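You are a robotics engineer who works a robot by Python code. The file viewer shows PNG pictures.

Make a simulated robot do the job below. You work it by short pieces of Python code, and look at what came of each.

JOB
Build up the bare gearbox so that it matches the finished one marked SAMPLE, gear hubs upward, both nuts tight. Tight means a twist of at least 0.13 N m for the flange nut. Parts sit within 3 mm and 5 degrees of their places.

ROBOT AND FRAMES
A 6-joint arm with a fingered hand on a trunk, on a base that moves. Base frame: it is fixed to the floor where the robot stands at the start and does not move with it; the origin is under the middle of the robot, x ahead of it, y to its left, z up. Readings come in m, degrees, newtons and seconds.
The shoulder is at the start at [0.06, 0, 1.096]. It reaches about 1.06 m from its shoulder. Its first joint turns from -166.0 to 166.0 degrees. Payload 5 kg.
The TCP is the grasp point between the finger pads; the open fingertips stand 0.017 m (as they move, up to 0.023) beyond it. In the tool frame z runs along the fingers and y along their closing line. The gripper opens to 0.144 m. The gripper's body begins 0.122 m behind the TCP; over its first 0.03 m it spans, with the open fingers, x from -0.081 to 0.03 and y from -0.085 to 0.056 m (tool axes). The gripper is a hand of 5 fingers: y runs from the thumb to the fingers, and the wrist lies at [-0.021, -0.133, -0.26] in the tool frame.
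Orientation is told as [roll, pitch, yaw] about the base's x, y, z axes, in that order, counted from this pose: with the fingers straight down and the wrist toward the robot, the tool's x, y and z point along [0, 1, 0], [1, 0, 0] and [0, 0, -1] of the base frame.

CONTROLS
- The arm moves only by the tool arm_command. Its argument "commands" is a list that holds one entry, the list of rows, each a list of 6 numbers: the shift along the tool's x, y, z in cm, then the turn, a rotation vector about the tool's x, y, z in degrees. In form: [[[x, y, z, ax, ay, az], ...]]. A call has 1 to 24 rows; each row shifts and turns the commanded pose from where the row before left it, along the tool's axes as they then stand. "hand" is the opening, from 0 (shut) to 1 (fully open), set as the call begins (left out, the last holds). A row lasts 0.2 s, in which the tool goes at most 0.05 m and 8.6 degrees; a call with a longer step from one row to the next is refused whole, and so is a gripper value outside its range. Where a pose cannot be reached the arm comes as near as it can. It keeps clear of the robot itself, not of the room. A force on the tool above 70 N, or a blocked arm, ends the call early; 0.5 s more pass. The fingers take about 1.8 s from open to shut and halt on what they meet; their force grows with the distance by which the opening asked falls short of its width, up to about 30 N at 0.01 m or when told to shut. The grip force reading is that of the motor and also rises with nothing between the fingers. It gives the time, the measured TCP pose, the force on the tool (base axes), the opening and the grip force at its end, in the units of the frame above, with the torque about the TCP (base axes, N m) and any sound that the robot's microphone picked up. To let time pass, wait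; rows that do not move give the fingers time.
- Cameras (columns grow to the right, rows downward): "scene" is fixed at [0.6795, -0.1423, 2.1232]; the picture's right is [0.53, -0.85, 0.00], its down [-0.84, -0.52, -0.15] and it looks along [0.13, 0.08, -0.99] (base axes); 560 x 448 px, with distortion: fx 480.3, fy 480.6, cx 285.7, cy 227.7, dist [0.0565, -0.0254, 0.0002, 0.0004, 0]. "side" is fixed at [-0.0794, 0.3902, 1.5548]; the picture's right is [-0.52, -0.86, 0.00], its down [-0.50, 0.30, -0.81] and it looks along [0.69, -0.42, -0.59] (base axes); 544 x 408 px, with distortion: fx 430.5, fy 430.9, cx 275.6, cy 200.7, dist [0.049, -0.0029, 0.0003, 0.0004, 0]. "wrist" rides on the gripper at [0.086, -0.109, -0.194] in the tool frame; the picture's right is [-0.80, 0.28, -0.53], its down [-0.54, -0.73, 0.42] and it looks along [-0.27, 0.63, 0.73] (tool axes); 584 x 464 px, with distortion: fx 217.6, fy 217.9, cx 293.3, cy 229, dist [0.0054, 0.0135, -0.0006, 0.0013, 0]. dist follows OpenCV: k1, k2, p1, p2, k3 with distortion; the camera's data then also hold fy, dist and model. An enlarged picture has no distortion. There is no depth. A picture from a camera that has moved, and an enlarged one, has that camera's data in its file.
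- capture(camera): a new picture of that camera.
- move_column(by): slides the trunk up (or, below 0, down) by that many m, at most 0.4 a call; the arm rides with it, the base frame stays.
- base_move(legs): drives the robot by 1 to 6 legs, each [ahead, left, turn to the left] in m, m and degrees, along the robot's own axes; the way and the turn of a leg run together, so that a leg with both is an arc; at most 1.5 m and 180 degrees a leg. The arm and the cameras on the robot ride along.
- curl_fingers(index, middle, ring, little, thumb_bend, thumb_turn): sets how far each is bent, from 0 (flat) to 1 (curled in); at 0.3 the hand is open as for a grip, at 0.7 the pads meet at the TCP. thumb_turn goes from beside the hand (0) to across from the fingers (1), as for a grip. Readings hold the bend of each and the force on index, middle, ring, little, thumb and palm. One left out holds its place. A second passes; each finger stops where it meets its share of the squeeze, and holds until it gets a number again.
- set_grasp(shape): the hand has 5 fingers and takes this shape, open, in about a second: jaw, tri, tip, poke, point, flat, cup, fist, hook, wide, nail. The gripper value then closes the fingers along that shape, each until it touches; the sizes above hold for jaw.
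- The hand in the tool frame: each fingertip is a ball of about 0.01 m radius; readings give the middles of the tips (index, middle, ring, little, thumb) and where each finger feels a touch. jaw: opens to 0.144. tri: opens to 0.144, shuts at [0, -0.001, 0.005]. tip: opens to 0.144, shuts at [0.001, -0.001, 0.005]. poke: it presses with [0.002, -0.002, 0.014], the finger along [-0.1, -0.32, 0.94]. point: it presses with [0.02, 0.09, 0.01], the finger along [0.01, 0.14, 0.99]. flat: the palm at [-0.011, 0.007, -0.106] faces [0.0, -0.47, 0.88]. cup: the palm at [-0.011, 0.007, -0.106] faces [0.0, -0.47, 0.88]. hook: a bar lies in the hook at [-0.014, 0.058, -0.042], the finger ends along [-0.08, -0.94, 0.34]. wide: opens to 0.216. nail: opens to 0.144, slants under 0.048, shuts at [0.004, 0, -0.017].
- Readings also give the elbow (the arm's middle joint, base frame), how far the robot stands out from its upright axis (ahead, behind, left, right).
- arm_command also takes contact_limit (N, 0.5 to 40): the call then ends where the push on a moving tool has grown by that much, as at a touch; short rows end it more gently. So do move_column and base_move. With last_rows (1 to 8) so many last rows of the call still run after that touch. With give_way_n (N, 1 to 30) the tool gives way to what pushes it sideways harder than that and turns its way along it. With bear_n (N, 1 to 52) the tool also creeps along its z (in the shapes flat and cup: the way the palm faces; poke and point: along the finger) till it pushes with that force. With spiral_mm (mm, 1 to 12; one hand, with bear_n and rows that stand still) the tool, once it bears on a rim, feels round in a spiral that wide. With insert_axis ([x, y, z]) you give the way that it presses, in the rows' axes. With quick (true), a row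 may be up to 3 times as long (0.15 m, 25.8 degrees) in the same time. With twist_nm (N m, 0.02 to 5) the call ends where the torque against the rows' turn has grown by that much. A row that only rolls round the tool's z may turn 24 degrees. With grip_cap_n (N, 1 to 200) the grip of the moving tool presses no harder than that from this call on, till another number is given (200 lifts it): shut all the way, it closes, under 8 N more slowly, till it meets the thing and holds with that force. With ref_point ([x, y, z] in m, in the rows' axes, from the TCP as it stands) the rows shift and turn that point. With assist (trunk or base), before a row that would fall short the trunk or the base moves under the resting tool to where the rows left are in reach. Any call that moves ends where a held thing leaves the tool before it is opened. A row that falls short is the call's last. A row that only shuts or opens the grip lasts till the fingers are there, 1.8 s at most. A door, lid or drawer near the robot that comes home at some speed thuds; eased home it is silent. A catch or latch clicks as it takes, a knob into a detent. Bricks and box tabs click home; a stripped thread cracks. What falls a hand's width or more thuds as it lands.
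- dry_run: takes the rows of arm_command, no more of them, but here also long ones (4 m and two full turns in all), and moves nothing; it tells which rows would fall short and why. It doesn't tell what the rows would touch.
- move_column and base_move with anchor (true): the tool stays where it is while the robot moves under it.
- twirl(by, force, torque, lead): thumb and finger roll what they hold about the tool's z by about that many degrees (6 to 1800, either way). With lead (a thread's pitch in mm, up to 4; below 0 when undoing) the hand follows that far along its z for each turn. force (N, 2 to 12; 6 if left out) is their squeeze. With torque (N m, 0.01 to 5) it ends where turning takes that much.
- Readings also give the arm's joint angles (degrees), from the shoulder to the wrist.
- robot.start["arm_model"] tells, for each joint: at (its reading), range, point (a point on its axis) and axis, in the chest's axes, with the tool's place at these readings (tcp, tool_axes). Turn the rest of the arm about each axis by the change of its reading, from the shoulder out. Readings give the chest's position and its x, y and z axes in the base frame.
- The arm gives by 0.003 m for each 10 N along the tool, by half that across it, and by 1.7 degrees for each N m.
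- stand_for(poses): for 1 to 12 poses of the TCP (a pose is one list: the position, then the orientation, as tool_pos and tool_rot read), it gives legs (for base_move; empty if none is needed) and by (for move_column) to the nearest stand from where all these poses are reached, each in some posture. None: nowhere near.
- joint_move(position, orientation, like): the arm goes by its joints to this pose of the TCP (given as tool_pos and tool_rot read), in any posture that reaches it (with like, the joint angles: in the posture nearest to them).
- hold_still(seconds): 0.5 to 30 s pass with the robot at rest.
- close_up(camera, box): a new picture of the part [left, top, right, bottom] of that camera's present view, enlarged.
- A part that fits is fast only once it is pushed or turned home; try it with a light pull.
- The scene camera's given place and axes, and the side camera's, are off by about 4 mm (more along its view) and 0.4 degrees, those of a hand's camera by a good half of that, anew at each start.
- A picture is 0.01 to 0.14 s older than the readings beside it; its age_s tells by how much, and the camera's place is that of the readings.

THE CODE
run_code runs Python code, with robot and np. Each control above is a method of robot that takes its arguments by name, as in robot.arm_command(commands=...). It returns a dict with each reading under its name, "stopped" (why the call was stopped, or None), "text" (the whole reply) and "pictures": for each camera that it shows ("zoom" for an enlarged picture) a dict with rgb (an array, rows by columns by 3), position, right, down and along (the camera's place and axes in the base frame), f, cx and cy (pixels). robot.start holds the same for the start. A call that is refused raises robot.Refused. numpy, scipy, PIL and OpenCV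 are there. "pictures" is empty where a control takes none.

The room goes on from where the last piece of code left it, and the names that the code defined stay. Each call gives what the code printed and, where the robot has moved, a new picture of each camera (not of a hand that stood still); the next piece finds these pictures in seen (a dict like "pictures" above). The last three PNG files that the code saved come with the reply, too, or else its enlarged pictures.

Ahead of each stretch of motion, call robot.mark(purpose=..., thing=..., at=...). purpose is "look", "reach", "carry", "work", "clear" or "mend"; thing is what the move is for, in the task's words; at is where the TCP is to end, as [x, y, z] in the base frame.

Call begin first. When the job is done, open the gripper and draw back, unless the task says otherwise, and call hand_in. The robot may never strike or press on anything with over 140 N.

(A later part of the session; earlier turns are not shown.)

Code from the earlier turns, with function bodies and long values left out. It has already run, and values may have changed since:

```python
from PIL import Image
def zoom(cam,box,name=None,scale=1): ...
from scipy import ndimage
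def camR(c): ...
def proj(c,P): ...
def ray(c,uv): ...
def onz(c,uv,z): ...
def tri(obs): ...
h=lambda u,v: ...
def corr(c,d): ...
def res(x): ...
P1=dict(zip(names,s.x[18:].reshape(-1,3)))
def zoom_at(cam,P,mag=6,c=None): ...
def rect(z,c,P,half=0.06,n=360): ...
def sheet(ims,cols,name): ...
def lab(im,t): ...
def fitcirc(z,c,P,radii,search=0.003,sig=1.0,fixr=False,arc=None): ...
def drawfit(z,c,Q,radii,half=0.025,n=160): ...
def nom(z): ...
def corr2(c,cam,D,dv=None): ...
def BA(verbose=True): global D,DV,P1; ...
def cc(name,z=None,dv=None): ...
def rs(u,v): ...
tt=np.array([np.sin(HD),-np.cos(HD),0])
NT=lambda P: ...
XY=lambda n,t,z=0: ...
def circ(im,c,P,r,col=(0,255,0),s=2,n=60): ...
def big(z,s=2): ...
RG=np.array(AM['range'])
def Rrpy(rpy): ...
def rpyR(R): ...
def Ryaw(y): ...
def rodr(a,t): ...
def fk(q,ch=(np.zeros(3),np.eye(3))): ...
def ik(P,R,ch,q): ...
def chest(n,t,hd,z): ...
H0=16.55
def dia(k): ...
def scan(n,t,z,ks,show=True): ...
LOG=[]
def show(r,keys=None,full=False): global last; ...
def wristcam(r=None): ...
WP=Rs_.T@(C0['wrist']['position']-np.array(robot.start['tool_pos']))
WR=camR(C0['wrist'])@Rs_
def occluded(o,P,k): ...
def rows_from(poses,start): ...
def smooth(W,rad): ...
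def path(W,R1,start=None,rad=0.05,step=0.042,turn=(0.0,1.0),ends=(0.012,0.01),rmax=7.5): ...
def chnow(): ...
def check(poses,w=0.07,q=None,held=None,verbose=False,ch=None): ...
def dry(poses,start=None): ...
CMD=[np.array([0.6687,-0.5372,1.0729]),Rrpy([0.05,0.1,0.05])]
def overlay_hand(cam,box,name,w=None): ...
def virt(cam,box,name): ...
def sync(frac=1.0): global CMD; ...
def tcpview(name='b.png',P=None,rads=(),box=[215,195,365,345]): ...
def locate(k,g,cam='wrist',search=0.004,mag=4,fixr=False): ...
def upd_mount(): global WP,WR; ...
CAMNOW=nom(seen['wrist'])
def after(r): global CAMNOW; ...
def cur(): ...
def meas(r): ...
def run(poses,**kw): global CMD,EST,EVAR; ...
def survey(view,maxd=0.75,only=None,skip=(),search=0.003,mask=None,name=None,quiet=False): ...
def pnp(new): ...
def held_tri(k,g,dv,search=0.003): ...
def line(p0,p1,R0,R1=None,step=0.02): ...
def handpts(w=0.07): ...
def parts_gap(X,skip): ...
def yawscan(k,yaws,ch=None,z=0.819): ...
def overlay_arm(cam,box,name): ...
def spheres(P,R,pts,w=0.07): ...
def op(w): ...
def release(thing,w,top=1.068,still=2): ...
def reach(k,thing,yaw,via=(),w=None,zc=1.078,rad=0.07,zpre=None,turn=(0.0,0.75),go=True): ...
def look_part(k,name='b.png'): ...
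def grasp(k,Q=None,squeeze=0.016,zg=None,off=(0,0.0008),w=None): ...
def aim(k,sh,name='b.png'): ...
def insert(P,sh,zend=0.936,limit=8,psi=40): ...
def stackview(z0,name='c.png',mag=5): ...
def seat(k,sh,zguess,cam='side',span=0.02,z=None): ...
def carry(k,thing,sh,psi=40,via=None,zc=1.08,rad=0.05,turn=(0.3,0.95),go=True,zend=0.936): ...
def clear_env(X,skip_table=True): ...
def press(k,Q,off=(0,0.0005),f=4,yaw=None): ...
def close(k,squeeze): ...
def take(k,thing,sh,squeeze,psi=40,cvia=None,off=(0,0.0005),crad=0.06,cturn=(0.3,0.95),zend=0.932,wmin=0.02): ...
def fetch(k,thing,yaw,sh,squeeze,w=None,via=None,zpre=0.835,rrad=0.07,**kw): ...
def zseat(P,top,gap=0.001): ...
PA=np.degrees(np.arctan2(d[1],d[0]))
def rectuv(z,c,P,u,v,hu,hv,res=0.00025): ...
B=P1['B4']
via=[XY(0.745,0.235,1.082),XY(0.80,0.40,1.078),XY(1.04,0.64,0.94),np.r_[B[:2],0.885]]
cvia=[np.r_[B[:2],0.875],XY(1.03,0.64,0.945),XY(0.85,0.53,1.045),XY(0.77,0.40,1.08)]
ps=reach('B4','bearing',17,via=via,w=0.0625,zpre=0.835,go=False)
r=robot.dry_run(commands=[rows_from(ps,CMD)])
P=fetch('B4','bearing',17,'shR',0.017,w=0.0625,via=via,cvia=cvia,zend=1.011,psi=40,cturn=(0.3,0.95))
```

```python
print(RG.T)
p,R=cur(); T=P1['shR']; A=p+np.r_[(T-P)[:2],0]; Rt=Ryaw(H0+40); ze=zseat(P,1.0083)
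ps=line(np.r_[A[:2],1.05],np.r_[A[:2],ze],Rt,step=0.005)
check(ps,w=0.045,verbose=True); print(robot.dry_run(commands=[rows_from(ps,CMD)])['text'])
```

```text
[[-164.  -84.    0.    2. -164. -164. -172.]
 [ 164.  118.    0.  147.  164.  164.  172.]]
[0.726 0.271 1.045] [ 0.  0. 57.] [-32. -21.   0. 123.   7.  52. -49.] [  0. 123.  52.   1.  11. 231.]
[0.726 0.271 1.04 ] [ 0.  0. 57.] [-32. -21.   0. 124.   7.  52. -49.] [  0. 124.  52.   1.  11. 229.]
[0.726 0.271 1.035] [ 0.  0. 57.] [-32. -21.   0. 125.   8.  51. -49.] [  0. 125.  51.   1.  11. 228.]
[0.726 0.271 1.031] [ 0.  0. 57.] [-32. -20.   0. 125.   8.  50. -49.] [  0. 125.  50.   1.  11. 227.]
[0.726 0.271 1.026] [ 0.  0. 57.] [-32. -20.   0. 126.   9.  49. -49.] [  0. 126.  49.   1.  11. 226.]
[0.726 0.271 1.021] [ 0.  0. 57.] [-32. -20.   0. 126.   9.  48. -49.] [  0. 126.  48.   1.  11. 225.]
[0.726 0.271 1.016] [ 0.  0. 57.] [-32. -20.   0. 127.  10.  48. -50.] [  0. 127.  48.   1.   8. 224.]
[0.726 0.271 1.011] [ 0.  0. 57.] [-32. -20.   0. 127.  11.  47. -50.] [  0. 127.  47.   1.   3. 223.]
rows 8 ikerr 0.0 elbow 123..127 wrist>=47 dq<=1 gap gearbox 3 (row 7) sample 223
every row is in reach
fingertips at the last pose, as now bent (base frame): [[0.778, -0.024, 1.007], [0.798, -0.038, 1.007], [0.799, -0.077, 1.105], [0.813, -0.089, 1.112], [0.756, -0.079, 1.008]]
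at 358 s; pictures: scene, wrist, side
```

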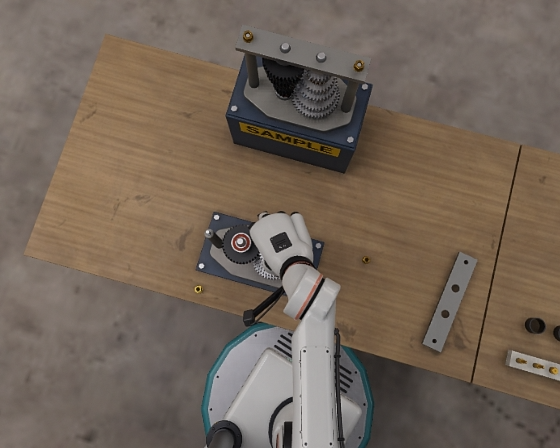

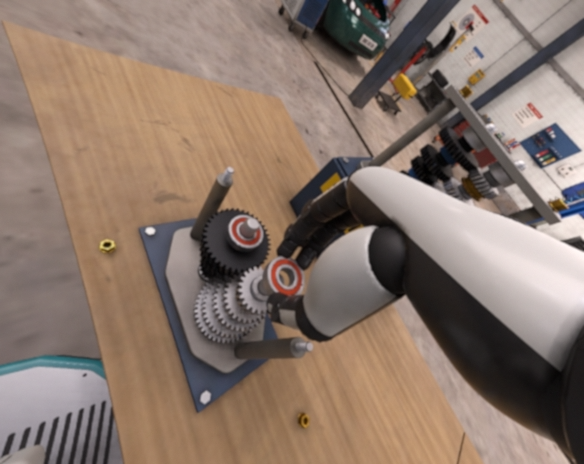

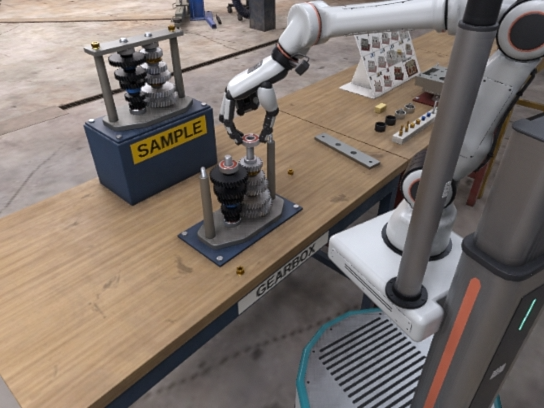

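```python
r=insert(P,'shR',zend=zseat(P,1.0083))
print(r['stopped'],cur()[0])
if not r['stopped'] and np.linalg.norm(r['ft_force'])<8:
    release('bearing',0.0625,top=1.064)
    z=stackview(1.0); seat('B4','shR',1.0083,span=0.006); seat('B3','shL',1.0083,span=0.006)
```

```text
clock 360.2 | ft_force [0.6, 0.3, -2.7] | moment [0.01, 0.0, 0.01] | gripper_width 0.0365 | gripper_force 23.2 | finger forces [11.7, 11.8, 0.0, 0.1, 20.9, 0.1] | joint angles [-32.1, -19.6, 0.0, 127.1, 10.3, 46.8, -49.7] | stopped None ['touch: [[0.0095, 0.0217, 0.0053], [-0.0089, 0.021, 0.0057], -, -, [0.0, -0.0233, 0.0043]]', "joints allow a turn about the tool's z of: [10.0, -100.0]"]
  TCP [ 0.774 -0.053  1.011] [-0.03  0.04 56.58] chest z 1.0119 read-aim mm [ 0.8 -0.3 -0.6] tips [[0.0132, 0.0278, 0.0051], [-0.0131, 0.0273, 0.0054], [-0.0001, -0.0318, 0.0038]]
None [ 0.774 -0.053  1.011]
clock 362.7 | ft_force [0.3, -0.4, 0.6] | moment [-0.02, -0.01, -0.02] | gripper_width 0.0631 | gripper_force 0.0 | finger forces [0.1, 0.0, 0.0, 0.0, 0.0, 0.0] | joint angles [-32.1, -21.2, 0.0, 120.7, 4.9, 55.4, -48.1] | stopped None ["joints allow a turn about the tool's z of: [170.0, -100.0]"]
  TCP [ 0.7736 -0.053   1.0649] [-0.12 -0.01 56.6 ] chest z 1.0119 read-aim mm [-0.8 -0.1  1.9] tips [[0.0125, 0.0422, 0.0062], [-0.0119, 0.0414, 0.0064], [-0.0012, -0.0427, 0.004]]
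  seat B4 top at 1.0081 expected 1.0083 score 7.8 median 5.0
  seat B3 top at 1.0083 expected 1.0083 score 8.1 median 5.0
at 363 s; pictures: scene, wrist, side, c.png
```

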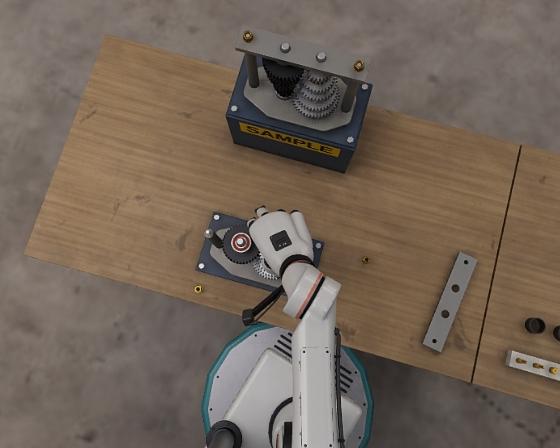

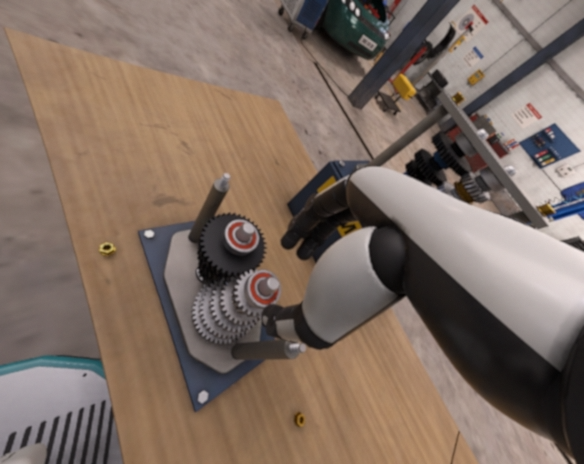

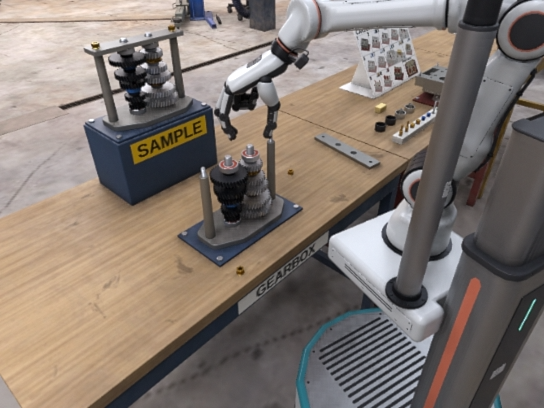

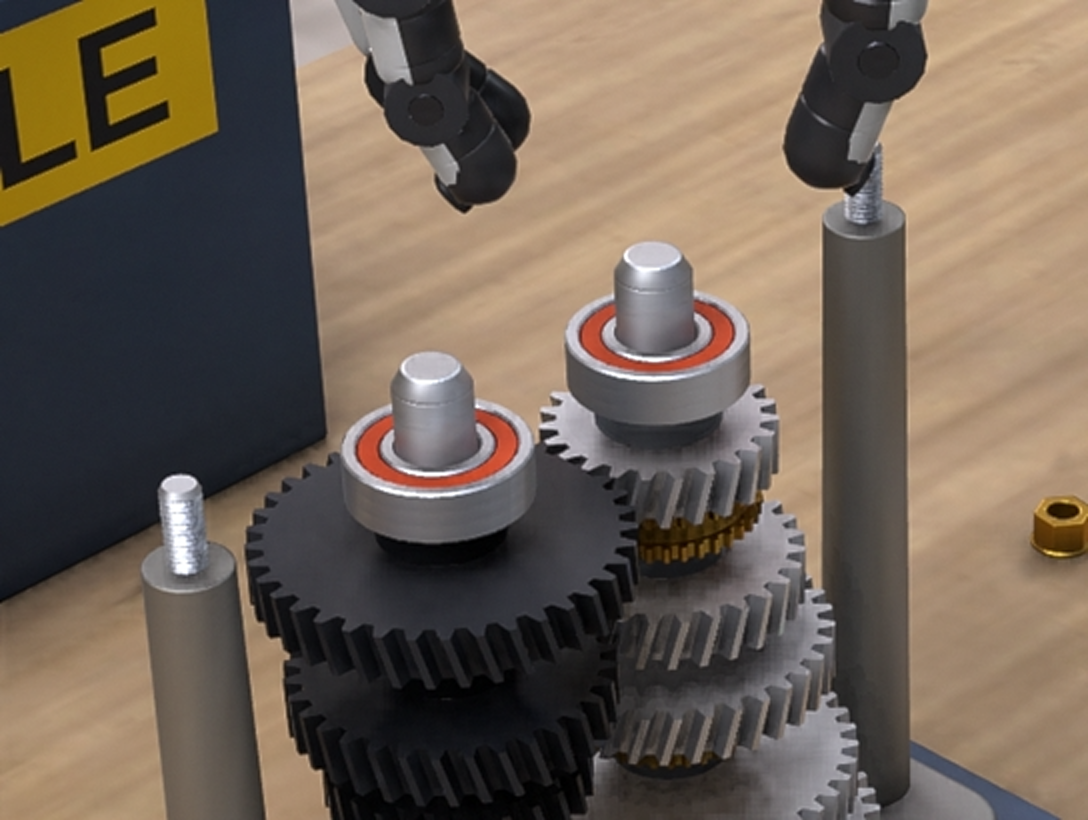

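```python
import re
for i,l in enumerate(LOG):
    if l.get('gripper_force',0)>5:
        t=[x for x in l['text'].split('\n') if x.startswith('touch')]
        if l['tool_pos'][2]<0.83 or (i>0 and LOG[i-1]['tool_pos'][2]<0.83):
            ft=np.array(l['fingertips'])[[0,1,4]]
            print(i,'t%.0f'%l['clock'],'z%.4f'%l['tool_pos'][2],'w%.4f'%l['gripper_width'],'Fz',l['ft_force'][2],'ff',[l['finger forces'][j] for j in(0,1,4)],'tipz',(ft[:,2]*1000).round(1),t[0][7:] if t else '')
```

```text
7 t18 z0.8173 w0.0386 Fz 0.0 ff [9.6, 11.4, 20.1] tipz [4.8 5.9 4.1] [[0.0101, 0.0206, 0.0051], [-0.0111, 0.022, 0.0054], -, -, [-0.0011, -0.0222, 0.0035]]
8 t21 z1.0550 w0.0375 Fz -2.0 ff [6.1, 7.5, 12.9] tipz [6.3 5.3 4.2] [[0.0102, 0.0197, 0.0058], [-0.0103, 0.0227, 0.0052], -, -, [-0.0011, -0.0236, 0.0045]]
13 t36 z0.8186 w0.0385 Fz 0.6 ff [7.3, 8.1, 13.8] tipz [4.6 5.8 4.5] [[0.0081, 0.0215, 0.0045], [-0.0094, 0.0204, 0.0061], -, -, [0.0006, -0.0236, 0.0039]]
14 t40 z1.0560 w0.0379 Fz -1.1 ff [10.9, 13.1, 21.3] tipz [4.6 4.5 3.9] [[0.0079, 0.0216, 0.005], [-0.0089, 0.0206, 0.0053], -, -, [-0.0003, -0.0232, 0.0037]]
19 t56 z0.8177 w0.1032 Fz 0.0 ff [12.2, 13.1, 28.3] tipz [5.9 5.9 5. ] [[0.0122, 0.0526, 0.0058], [-0.01, 0.0532, 0.0059], -, -, [0.002, -0.0539, 0.0053]]
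20 t60 z1.0542 w0.1005 Fz -10.4 ff [13.8, 14.5, 28.1] tipz [6.  6.3 5. ] [[0.0117, 0.0527, 0.0066], [-0.0097, 0.0544, 0.0059], -, -, [0.0011, -0.053, 0.0057]]
25 t76 z0.8187 w0.0292 Fz 1.4 ff [8.5, 10.5, 17.0] tipz [6.2 6.8 3.9] [[0.0096, 0.0158, 0.006], [-0.0077, 0.0181, 0.0048], -, -, [-0.0005, -0.0188, 0.0037]]
26 t81 z1.0534 w0.0292 Fz -1.7 ff [10.2, 11.6, 20.4] tipz [4.5 5.3 3.9] [[0.0102, 0.0163, 0.0059], [-0.0086, 0.0177, 0.0052], -, -, [-0.0003, -0.0186, 0.0042]]
31 t97 z0.8180 w0.0848 Fz 0.4 ff [10.8, 15.0, 28.4] tipz [6.2 4.8 3.6] [[0.0106, 0.047, 0.0058], [-0.0108, 0.0475, 0.0053], -, -, [0.0, -0.0465, 0.0046]]
36 t104 z0.8178 w0.0901 Fz 1.8 ff [12.1, 13.1, 28.5] tipz [5.9 5.3 4.5] [[0.0098, 0.0492, 0.007], [-0.0117, 0.0465, 0.0048], -, -, [0.0004, -0.0491, 0.007]]
37 t108 z1.0559 w0.0883 Fz -7.9 ff [11.4, 14.8, 25.9] tipz [5.9 5.1 5.1] [[0.0093, 0.0472, 0.0057], [-0.0106, 0.0476, 0.0048], -, -, [0.0007, -0.0456, 0.005]]
42 t124 z0.8173 w0.0426 Fz 3.8 ff [8.8, 10.1, 21.2] tipz [4.9 4.8 3.3] [[0.0101, 0.0229, 0.0072], [-0.0088, 0.0241, 0.0055], -, -, [0.002, -0.0283, 0.0058]]
43 t128 z1.0547 w0.0399 Fz -3.2 ff [9.9, 12.9, 20.5] tipz [6.3 5.3 4.4] [[0.0085, 0.0218, 0.0066], [-0.0099, 0.0243, 0.0053], -, -, [0.0009, -0.0254, 0.0035]]
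48 t144 z0.8173 w0.0433 Fz 2.8 ff [14.3, 10.8, 24.2] tipz [6.4 4.8 3.3] [[0.0102, 0.0254, 0.0079], [-0.0102, 0.0232, 0.005], -, -, [0.0007, -0.0261, 0.0039]]
49 t149 z1.0579 w0.0397 Fz -2.4 ff [16.2, 15.1, 25.5] tipz [6.4 4.8 3.9] [[0.0091, 0.024, 0.0062], [-0.0102, 0.0225, 0.0052], -, -, [0.0008, -0.0246, 0.0039]]
54 t163 z0.8178 w0.0337 Fz 3.2 ff [14.5, 10.5, 21.6] tipz [6.5 5.5 4.2] [[0.0102, 0.0198, 0.008], [-0.0081, 0.02, 0.0052], -, -, [0.0003, -0.0207, 0.0034]]
55 t168 z1.0553 w0.0299 Fz 0.1 ff [11.4, 11.4, 22.5] tipz [6.5 4.8 3.8] [[0.0087, 0.0183, 0.0061], [-0.0092, 0.0184, 0.0047], -, -, [-0.0002, -0.019, 0.0045]]
60 t182 z0.8166 w0.0714 Fz 1.6 ff [17.6, 13.3, 29.2] tipz [5.3 4.6 3.7] [[0.0112, 0.0416, 0.0077], [-0.0124, 0.0404, 0.0051], -, -, [-0.0014, -0.041, 0.0036]]
61 t187 z1.0565 w0.0707 Fz -5.9 ff [13.0, 9.9, 22.2] tipz [6.  6.4 3.7] [[0.0112, 0.0393, 0.0059], [-0.0102, 0.0401, 0.0065], -, -, [-0.0015, -0.0415, 0.0047]]
66 t202 z0.8176 w0.0559 Fz 3.2 ff [8.5, 7.3, 16.7] tipz [4.9 4.7 3.7] [[0.0112, 0.0317, 0.0088], [-0.0097, 0.0286, 0.0053], -, -, [0.0022, -0.0346, 0.0066]]
67 t207 z1.0543 w0.0515 Fz -3.0 ff [10.7, 11.2, 20.3] tipz [6.  5.5 3.7] [[0.0093, 0.0277, 0.0062], [-0.0102, 0.0279, 0.0067], -, -, [0.0005, -0.0338, 0.0042]]
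72 t223 z0.8175 w0.0601 Fz 2.2 ff [10.1, 8.3, 21.9] tipz [5.9 4.5 4.3] [[0.0114, 0.0311, 0.0058], [-0.009, 0.0322, 0.0048], -, -, [0.0005, -0.0379, 0.0064]]
73 t228 z1.0537 w0.0555 Fz -3.7 ff [11.5, 11.4, 21.9] tipz [5.9 5.9 4.3] [[0.0113, 0.0295, 0.0061], [-0.0098, 0.0318, 0.0063], -, -, [-0.0003, -0.0352, 0.0037]]
78 t243 z0.8172 w0.0705 Fz 1.4 ff [7.0, 7.6, 14.5] tipz [5.7 4.3 4.1] [[0.0122, 0.0381, 0.0078], [-0.0122, 0.0381, 0.007], -, -, [-0.0012, -0.0407, 0.0053]]
79 t248 z1.0549 w0.0660 Fz -5.1 ff [12.2, 12.7, 24.0] tipz [4.9 5.7 4.1] [[0.0103, 0.0362, 0.0057], [-0.0116, 0.037, 0.006], -, -, [-0.0004, -0.0393, 0.0038]]
84 t262 z0.8171 w0.0435 Fz 2.8 ff [11.3, 11.1, 24.5] tipz [5.3 5.2 2.9] [[0.0099, 0.0229, 0.0058], [-0.0111, 0.0223, 0.0057], -, -, [-0.0011, -0.0282, 0.005]]
85 t267 z1.0569 w0.0407 Fz -1.5 ff [13.2, 14.5, 26.3] tipz [5.6 4.9 2.9] [[0.01, 0.0219, 0.0056], [-0.0105, 0.0221, 0.0056], -, -, [-0.0021, -0.0255, 0.004]]
90 t280 z0.8173 w0.0340 Fz 2.5 ff [12.6, 10.4, 23.7] tipz [5.  4.9 3.4] [[0.0103, 0.02, 0.0061], [-0.0086, 0.0181, 0.0048], -, -, [0.0019, -0.0217, 0.0052]]
91 t284 z1.0560 w0.0308 Fz -1.0 ff [12.2, 13.9, 21.9] tipz [6.  4.9 3.4] [[0.0079, 0.0194, 0.0049], [-0.0104, 0.018, 0.0046], -, -, [0.0008, -0.0199, 0.0037]]
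96 t297 z0.8176 w0.0458 Fz 3.3 ff [11.2, 9.8, 20.5] tipz [5.6 4.9 3.9] [[0.0107, 0.0263, 0.008], [-0.011, 0.0252, 0.0049], -, -, [0.0004, -0.0295, 0.0048]]
97 t302 z1.0539 w0.0434 Fz -3.1 ff [9.2, 11.0, 19.7] tipz [6.2 6.2 5.2] [[0.0099, 0.0236, 0.0061], [-0.0121, 0.0253, 0.0056], -, -, [-0.0008, -0.0276, 0.0044]]
102 t314 z0.8160 w0.0823 Fz 3.9 ff [14.9, 15.6, 30.0] tipz [5.8 4.8 5. ] [[0.0103, 0.0468, 0.007], [-0.0113, 0.045, 0.0059], -, -, [0.0008, -0.0468, 0.0059]]
103 t318 z1.0548 w0.0814 Fz -6.5 ff [13.3, 15.2, 28.0] tipz [5.9 5.7 5. ] [[0.0096, 0.0444, 0.0059], [-0.0113, 0.0441, 0.0062], -, -, [0.0, -0.0449, 0.0053]]
109 t333 z0.8174 w0.0391 Fz 3.6 ff [13.3, 10.9, 26.5] tipz [4.7 4.7 4.4] [[0.0089, 0.02, 0.0052], [-0.0115, 0.0201, 0.0049], -, -, [0.0016, -0.0252, 0.0055]]
110 t339 z1.0558 w0.0360 Fz -1.1 ff [10.8, 12.0, 19.3] tipz [6.4 4.7 4.4] [[0.0098, 0.0218, 0.0061], [-0.0104, 0.021, 0.0046], -, -, [0.002, -0.0223, 0.004]]
115 t352 z0.8165 w0.0388 Fz 2.0 ff [14.0, 11.4, 24.0] tipz [5.2 4.3 4. ] [[0.0108, 0.0221, 0.007], [-0.0094, 0.0226, 0.0051], -, -, [0.0002, -0.023, 0.0037]]
116 t358 z1.0526 w0.0365 Fz -2.0 ff [12.1, 11.6, 20.1] tipz [5.1 5.4 3.8] [[0.0088, 0.0209, 0.0047], [-0.0095, 0.0216, 0.0052], -, -, [-0.0006, -0.0232, 0.0043]]
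at 363 s; pictures: none, as the robot has not moved
```

```python
c0=cc('wrist',CAMNOW)
Pc=XY(1.107,0.232,1.215)
z=zoom_at('wrist',Pc,mag=4,c=c0); Image.fromarray(big(z)).save('a.png'); zS=z
z=zoom_at('side',P1['plate'],mag=6); Image.fromarray(big(z)).save('b.png')
z=zoom_at('scene',P1['plate'],mag=4); Image.fromarray(big(z)).save('c.png')
print(c0['position'],NT(c0['position']))
```

```text
[ 0.6419 -0.0961  1.26  ] [0.5879 0.275  1.26  ]
at 363 s; pictures: a.png, b.png, c.png
```

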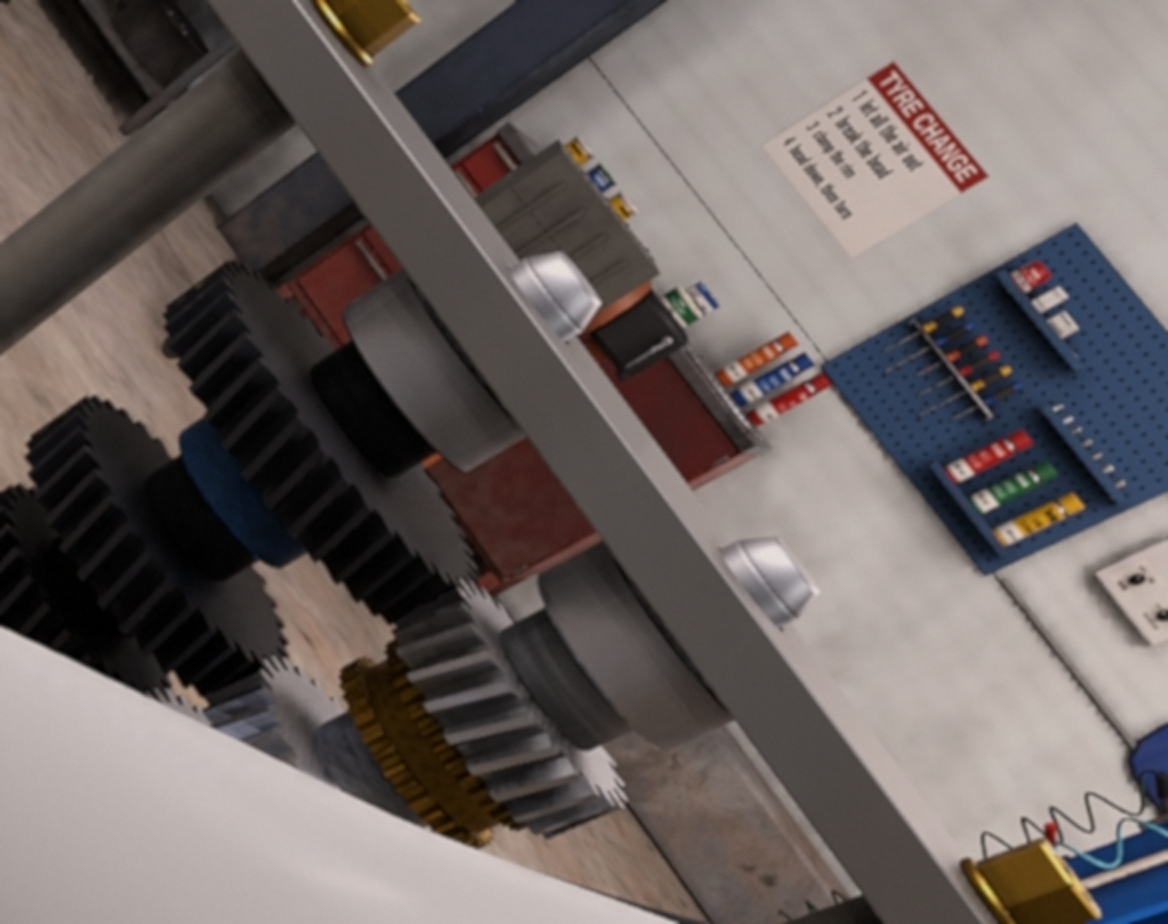

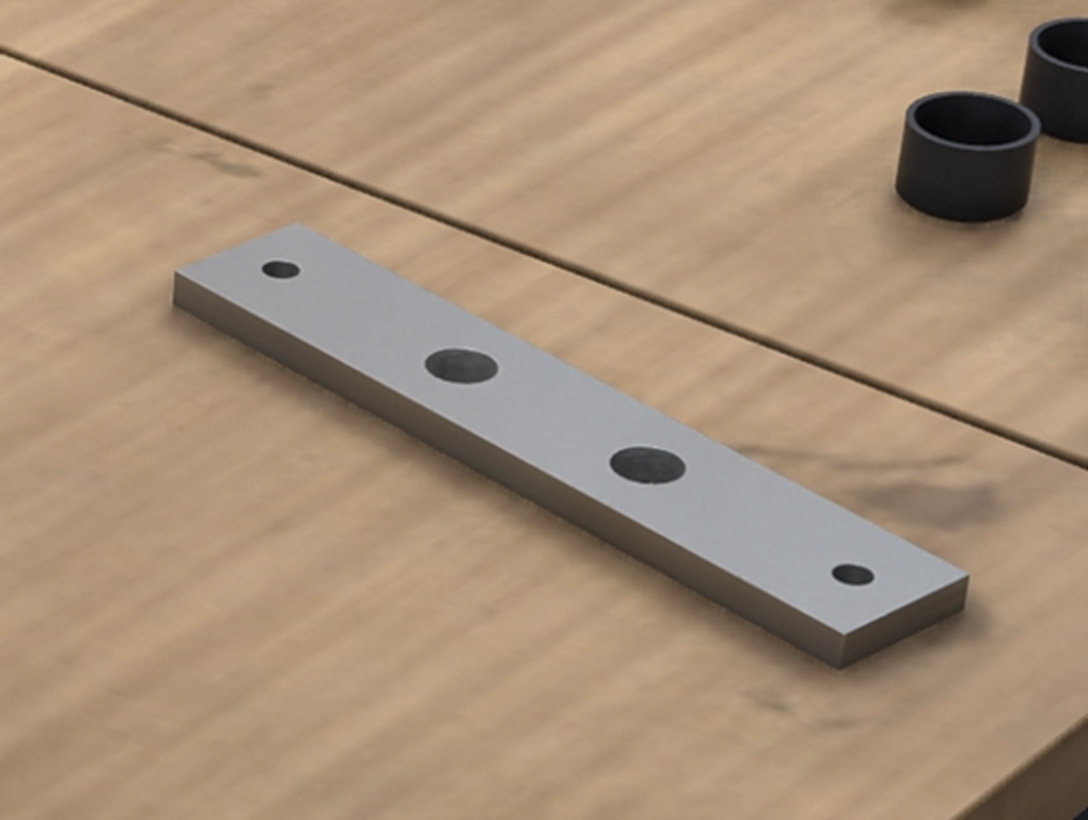

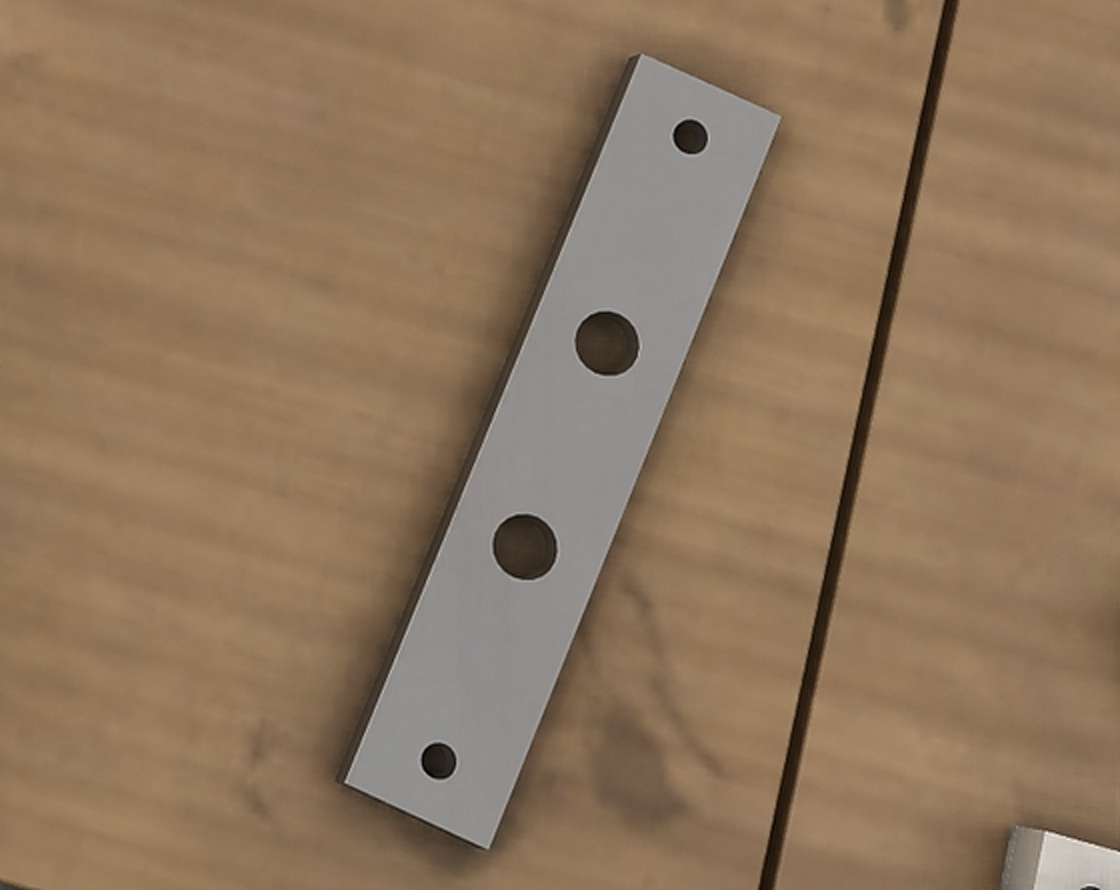

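```python
c=cc('wrist',zS); ez=np.array([0,0,1.])
ims=[]
for n_ in (1.081,1.107):
    im=rectuv(zS,c,XY(n_,0.25,1.215),tt,ez,0.11,0.035,res=0.0002); ims.append(im)
    if n_==1.081:
        g=im.astype(float).mean(2)
        for col in (350,450,500,700,800):
            prof=g[:,col-10:col+10].mean(1); d=np.abs(np.gradient(ndimage.gaussian_filter1d(prof,1)))
            pk=[i for i in range(2,len(d)-2) if d[i]>1.5 and d[i]==d[i-2:i+3].max()]
            print(col,[(round(1215+35-i*0.2,1),round(d[i],1)) for i in pk])
Image.fromarray(np.vstack(ims)).save('a.png')
```

```text
350 [(1241.6, np.float64(7.7)), (1239.6, np.float64(3.6)), (1238.6, np.float64(16.9)), (1237.6, np.float64(1.7)), (1228.4, np.float64(2.5)), (1227.2, np.float64(4.0)), (1225.6, np.float64(18.0)), (1224.4, np.float64(2.8)), (1223.4, np.float64(2.3)), (1221.4, np.float64(18.8)), (1210.0, np.float64(12.6)), (1209.2, np.float64(6.7)), (1205.0, np.float64(2.0)), (1196.4, np.float64(11.6)), (1184.8, np.float64(2.5)), (1180.8, np.float64(3.0))]
450 [(1248.2, np.float64(6.9)), (1247.4, np.float64(9.3)), (1246.6, np.float64(6.4)), (1245.8, np.float64(9.9)), (1245.0, np.float64(4.4)), (1244.2, np.float64(3.7)), (1242.2, np.float64(12.4)), (1241.2, np.float64(5.9)), (1239.8, np.float64(14.9)), (1238.2, np.float64(10.4)), (1237.4, np.float64(8.5)), (1236.4, np.float64(4.6)), (1234.8, np.float64(8.7)), (1234.0, np.float64(2.6)), (1225.6, np.float64(22.0)), (1221.6, np.float64(17.3)), (1210.2, np.float64(7.7)), (1193.8, np.float64(5.1)), (1192.2, np.float64(7.6)), (1184.2, np.float64(3.0)), (1183.0, np.float64(7.8))]
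500 [(1248.2, np.float64(9.5)), (1247.4, np.float64(12.1)), (1246.0, np.float64(5.4)), (1244.4, np.float64(2.0)), (1243.6, np.float64(2.2)), (1242.2, np.float64(17.5)), (1239.8, np.float64(17.5)), (1238.2, np.float64(23.6)), (1237.4, np.float64(19.5)), (1234.8, np.float64(5.3)), (1234.2, np.float64(3.9)), (1225.8, np.float64(24.7)), (1221.6, np.float64(18.0)), (1210.2, np.float64(7.3)), (1193.6, np.float64(6.1)), (1192.4, np.float64(2.8)), (1191.0, np.float64(8.6)), (1189.8, np.float64(3.1)), (1188.8, np.float64(2.6)), (1187.8, np.float64(5.2)), (1187.0, np.float64(5.2)), (1186.2, np.float64(6.6)), (1184.8, np.float64(6.8))]
700 [(1249.6, np.float64(6.2)), (1246.6, np.float64(1.9)), (1227.4, np.float64(3.8)), (1225.8, np.float64(3.6)), (1224.4, np.float64(3.0)), (1223.6, np.float64(8.2)), (1221.6, np.float64(18.9)), (1210.2, np.float64(10.3)), (1209.0, np.float64(5.1)), (1205.4, np.float64(2.0)), (1196.0, np.float64(7.4)), (1190.2, np.float64(2.3)), (1186.0, np.float64(4.5)), (1184.0, np.float64(6.6)), (1182.2, np.float64(2.7)), (1181.0, np.float64(2.9))]
800 [(1221.8, np.float64(20.7)), (1210.2, np.float64(16.1)), (1208.6, np.float64(9.7)), (1206.8, np.float64(3.0)), (1205.6, np.float64(1.7)), (1190.0, np.float64(1.7)), (1188.8, np.float64(7.0)), (1188.0, np.float64(16.2)), (1186.0, np.float64(1.7)), (1184.8, np.float64(2.1)), (1181.2, np.float64(2.4))]
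at 363 s; pictures: a.png
```

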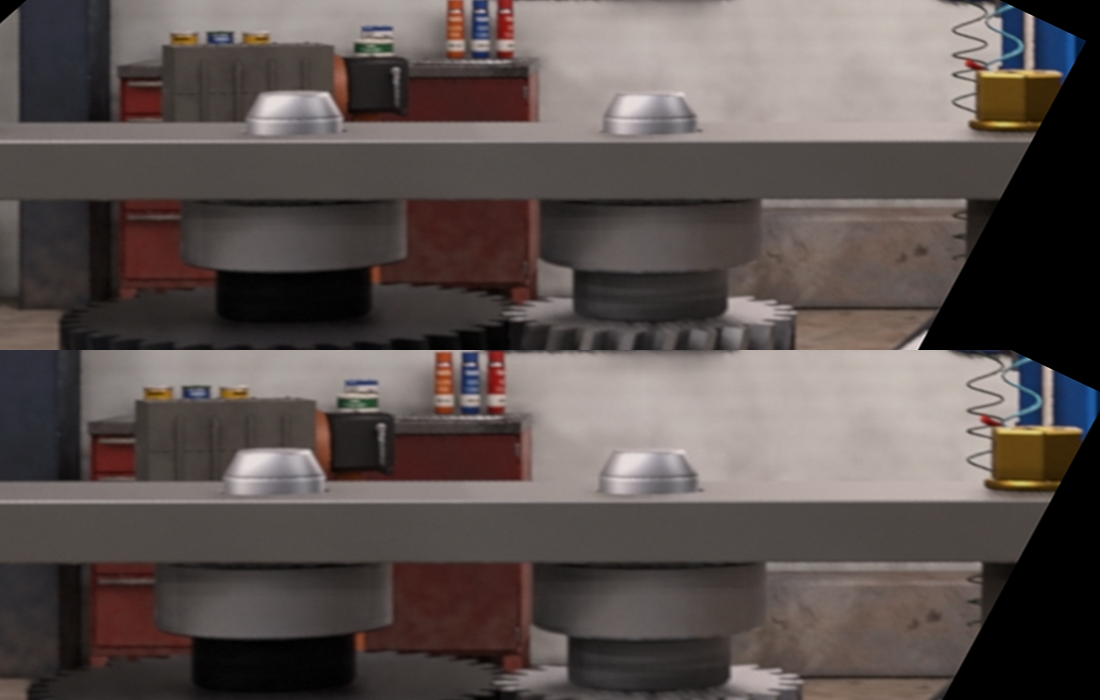

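```python
for k in('h1','h2','h3','h4'):
    for cam in('scene','side'):
        Q,rr,sc,im,z,c=locate(k,P1[k],cam=cam,search=0.002); print(k,cam,((Q-P1[k])*1000).round(1),np.round(rr,4),round(sc,1),end=' | ')
    print()
PC=P1['plate']; print(PC,NT(PC),PA,np.mean([P1[k] for k in('h1','h2','h3','h4')],0))
YP=PA-90
via=[XY(0.735,0.31,1.085),XY(0.745,0.48,1.07),np.r_[PC[:2],0.93]]
ps=reach('plate','top plate',YP,via=via,w=0.069,zpre=0.835,go=False,turn=(0.03,0.9),rad=0.09); print(len(ps))
ps=path(via+[np.r_[PC[:2],0.835]],Ryaw(YP),rad=0.09,ends=(0.02,0.006),turn=(0.02,0.9),rmax=7.5); print(len(ps))
check(ps,w=0.069,verbose=True); print(robot.dry_run(commands=[rows_from(ps[:24],CMD)])['text'])
```

```text
h1 scene [ 0.  -0.1  0. ] [0.0058] 5.2 | h1 side [-0.  0.  0.] [0.0055] 4.8 | 
h2 scene [ 0. -0.  0.] [0.0108] 4.9 | h2 side [ 0.1 -0.2  0. ] [0.0105] 4.3 | 
h3 scene [ 0. -0.  0.] [0.0108] 4.9 | h3 side [ 0.1 -0.2  0. ] [0.0106] 4.5 | 
h4 scene [ 0.  -0.1  0. ] [0.0058] 5.4 | h4 side [ 0.1 -0.1  0. ] [0.0055] 5.0 | 
[ 0.9324 -0.512   0.8142] [0.7479 0.7564 0.8142] 7.338981517926038 [ 0.9324 -0.512   0.8142]
rows 27 ikerr 0.0 elbow 117..128 wrist>=51 dq<=8 gap gearbox 30 (row 0) sample 214
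27
23
[0.731 0.296 1.074] [-0. -0. 54.] [-28. -22.   0. 120.   5.  58. -50.] [  0. 120.  58.   4.  30. 231.]
[0.735 0.333 1.079] [-0. -0. 48.] [-24. -24.   0. 121.   3.  58. -47.] [  0. 121.  58.   4.  32. 226.]
[0.738 0.365 1.079] [-0. -0. 41.] [-20. -25.   0. 122.   1.  57. -42.] [  0. 122.  57.   5.  40. 221.]
[0.74  0.393 1.078] [-0. -0. 33.] [-18. -27.   0. 123.  -3.  56. -36.] [  0. 123.  56.   6.  47. 217.]
[0.741 0.419 1.075] [-0. -0. 26.] [-16. -28.   0. 124.  -6.  55. -28.] [  0. 124.  55.   7.  62. 214.]
[0.743 0.443 1.07 ] [-0. -0. 19.] [-14. -28.   0. 125. -10.  54. -20.] [  0. 125.  54.   8.  83. 217.]
[0.743 0.466 1.065] [-0. -0. 12.] [-13. -28.   0. 126. -15.  53. -12.] [  0. 126.  53.   9.  97. 224.]
[0.744 0.488 1.059] [-0. -0.  4.] [-12. -28.   0. 127. -20.  52.  -3.] [  0. 127.  52.   9. 111. 230.]
[0.745 0.509 1.052] [-0. -0. -3.] [-11. -27.   0. 127. -26.  52.   6.] [  0. 127.  52.   9. 125. 240.]
[0.745 0.529 1.044] [ -0.  -0. -10.] [-10. -26.   0. 128. -31.  52.  16.] [  0. 128.  52.   9. 139. 252.]
[0.746 0.549 1.035] [ -0.  -0. -17.] [-10. -25.   0. 128. -37.  53.  25.] [  0. 128.  53.   9. 152. 268.]
[0.746 0.569 1.025] [ -0.  -0. -24.] [ -9. -23.   0. 128. -42.  54.  33.] [  0. 128.  54.   9. 164. 286.]
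[0.746 0.588 1.015] [ -0.  -0. -32.] [ -8. -21.   0. 128. -46.  56.  41.] [  0. 128.  56.   8. 177. 303.]
[0.746 0.609 1.005] [ -0.  -0. -39.] [ -7. -18.   0. 127. -50.  58.  49.] [  0. 127.  58.   7. 185. 291.]
[0.747 0.63  0.994] [ -0.  -0. -46.] [ -6. -15.   0. 126. -54.  60.  56.] [  0. 126.  60.   7. 193. 282.]
[0.747 0.652 0.983] [ -0.  -0. -53.] [ -4. -12.   0. 125. -56.  62.  62.] [  0. 125.  62.   6. 207. 279.]
[0.747 0.675 0.971] [ -0.  -0. -60.] [ -2.  -8.   0. 123. -58.  64.  67.] [  0. 123.  64.   6. 221. 281.]
[0.747 0.7   0.956] [ -0.  -0. -68.] [ -0.  -4.   0. 121. -60.  65.  73.] [  0. 121.  65.   5. 224. 281.]
[0.748 0.725 0.934] [ -0.  -0. -75.] [  2.   1.   0. 119. -62.  66.  79.] [  0. 119.  66.   6. 227. 286.]
[0.748 0.746 0.901] [ -0.  -0. -82.] [  4.   7.   0. 117. -63.  66.  86.] [  0. 117.  66.   7. 228. 292.]
[0.748 0.754 0.869] [  0.   0. -83.] [  5.  10.   0. 118. -64.  63.  91.] [  0. 118.  63.   5. 223. 292.]
[0.748 0.756 0.846] [  0.   0. -83.] [  5.  13.   0. 119. -65.  60.  94.] [  0. 119.  60.   4. 218. 291.]
[0.748 0.756 0.835] [  0.   0. -83.] [  5.  14.   0. 119. -65.  59.  96.] [  0. 119.  59.   2. 215. 290.]
rows 23 ikerr 0.0 elbow 117..128 wrist>=52 dq<=9 gap gearbox 30 (row 0) sample 214
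every row is in reach
fingertips at the last pose, as now bent (base frame): [[0.95, -0.552, 0.829], [0.926, -0.554, 0.83], [0.896, -0.507, 0.915], [0.879, -0.507, 0.924], [0.927, -0.47, 0.831]]
at 363 s; pictures: scene, wrist, side, 883_zoom.png, 884_zoom.png, 885_zoom.png
```

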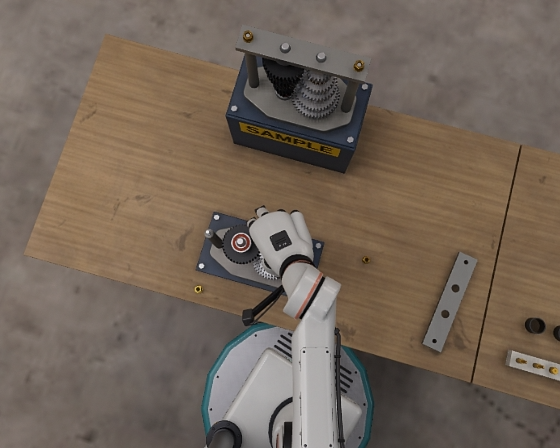

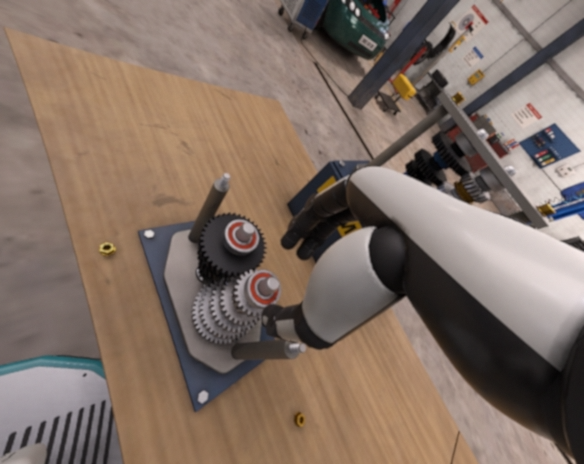

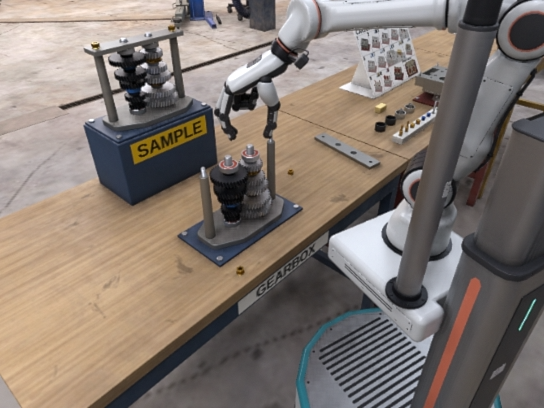

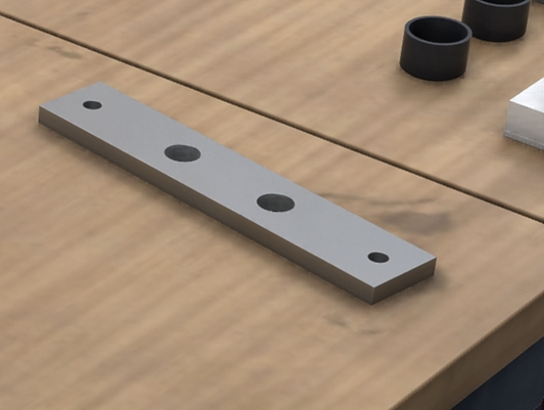

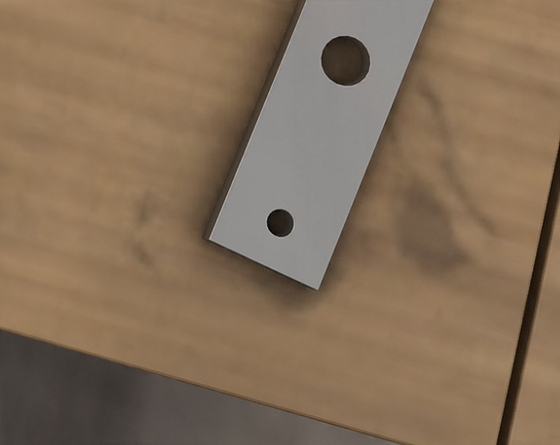

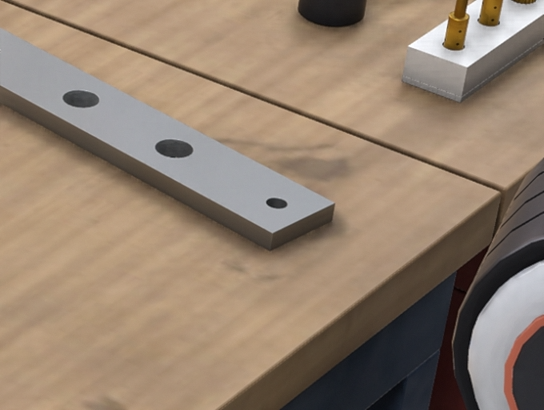

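```python
ps=path(via+[np.r_[PC[:2],0.838]],Ryaw(YP),rad=0.09,ends=(0.02,0.006),turn=(0.02,0.88),rmax=7.5); print(len(ps))
robot.mark(purpose='reach',thing='top plate',at=[float(PC[0]),float(PC[1]),0.817])
r=run(ps,hand=op(0.069))
p,R=cur(); Rc=camR(CAMNOW).T@WR; pc=np.array(CAMNOW['position'])-Rc@WP
ims=[]
for k in('h1','h2','h3','h4'):
    try:
        Q,rr,sc,im,z,c=locate(k,P1[k],cam='wrist',search=0.004); ims.append(im); print(k,((Q-P1[k])*1000).round(1),np.round(rr,4),round(sc,1),'in tool',(Rc.T@(Q-pc)*1000).round(1))
    except Exception as e: print(k,e)
sheet(ims,4,'a.png'); print('centre in tool',(R.T@(PC-p)*1000).round(1))
tcpview('b.png',box=[150,130,450,400])
```

```text
23
clock 367.9 | ft_force [0.4, -0.2, -0.6] | moment [0.04, -0.03, 0.0] | gripper_width 0.0682 | gripper_force 0.1 | finger forces [0.0, 0.1, 0.0, 0.1, 0.0, 0.0] | joint angles [4.5, 13.5, 0.0, 118.9, -65.3, 59.9, 95.4] | stopped None ["joints allow a turn about the tool's z of: [150.0, -50.0]"]
  TCP [ 0.9329 -0.5111  0.8379] [ -0.28  -0.02 -82.57] chest z 1.0106 read-aim mm [ 0.5  1.  -0.1] tips [[0.0129, 0.0451, 0.006], [-0.0118, 0.0451, 0.0063], [0.0, -0.046, 0.0041]]
h1 [ 1.9 -1.4  0. ] [0.0058] 4.0 in tool [115.2   3.2  23.5]
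h2 [ 1.7 -1.4  0. ] [0.0107] 3.5 in tool [37.7  2.9 23.9]
h3 [ 1.7 -1.4  0. ] [0.0104] 2.1 in tool [-37.    2.8  24.2]
h4 [-0.8  9.7  0. ] [0.] 2.9 in tool [-115.4   -8.7   24.6]
centre in tool [-0.5  0.9 23.7]
at 368 s; pictures: scene, wrist, side, a.png, b.png
```

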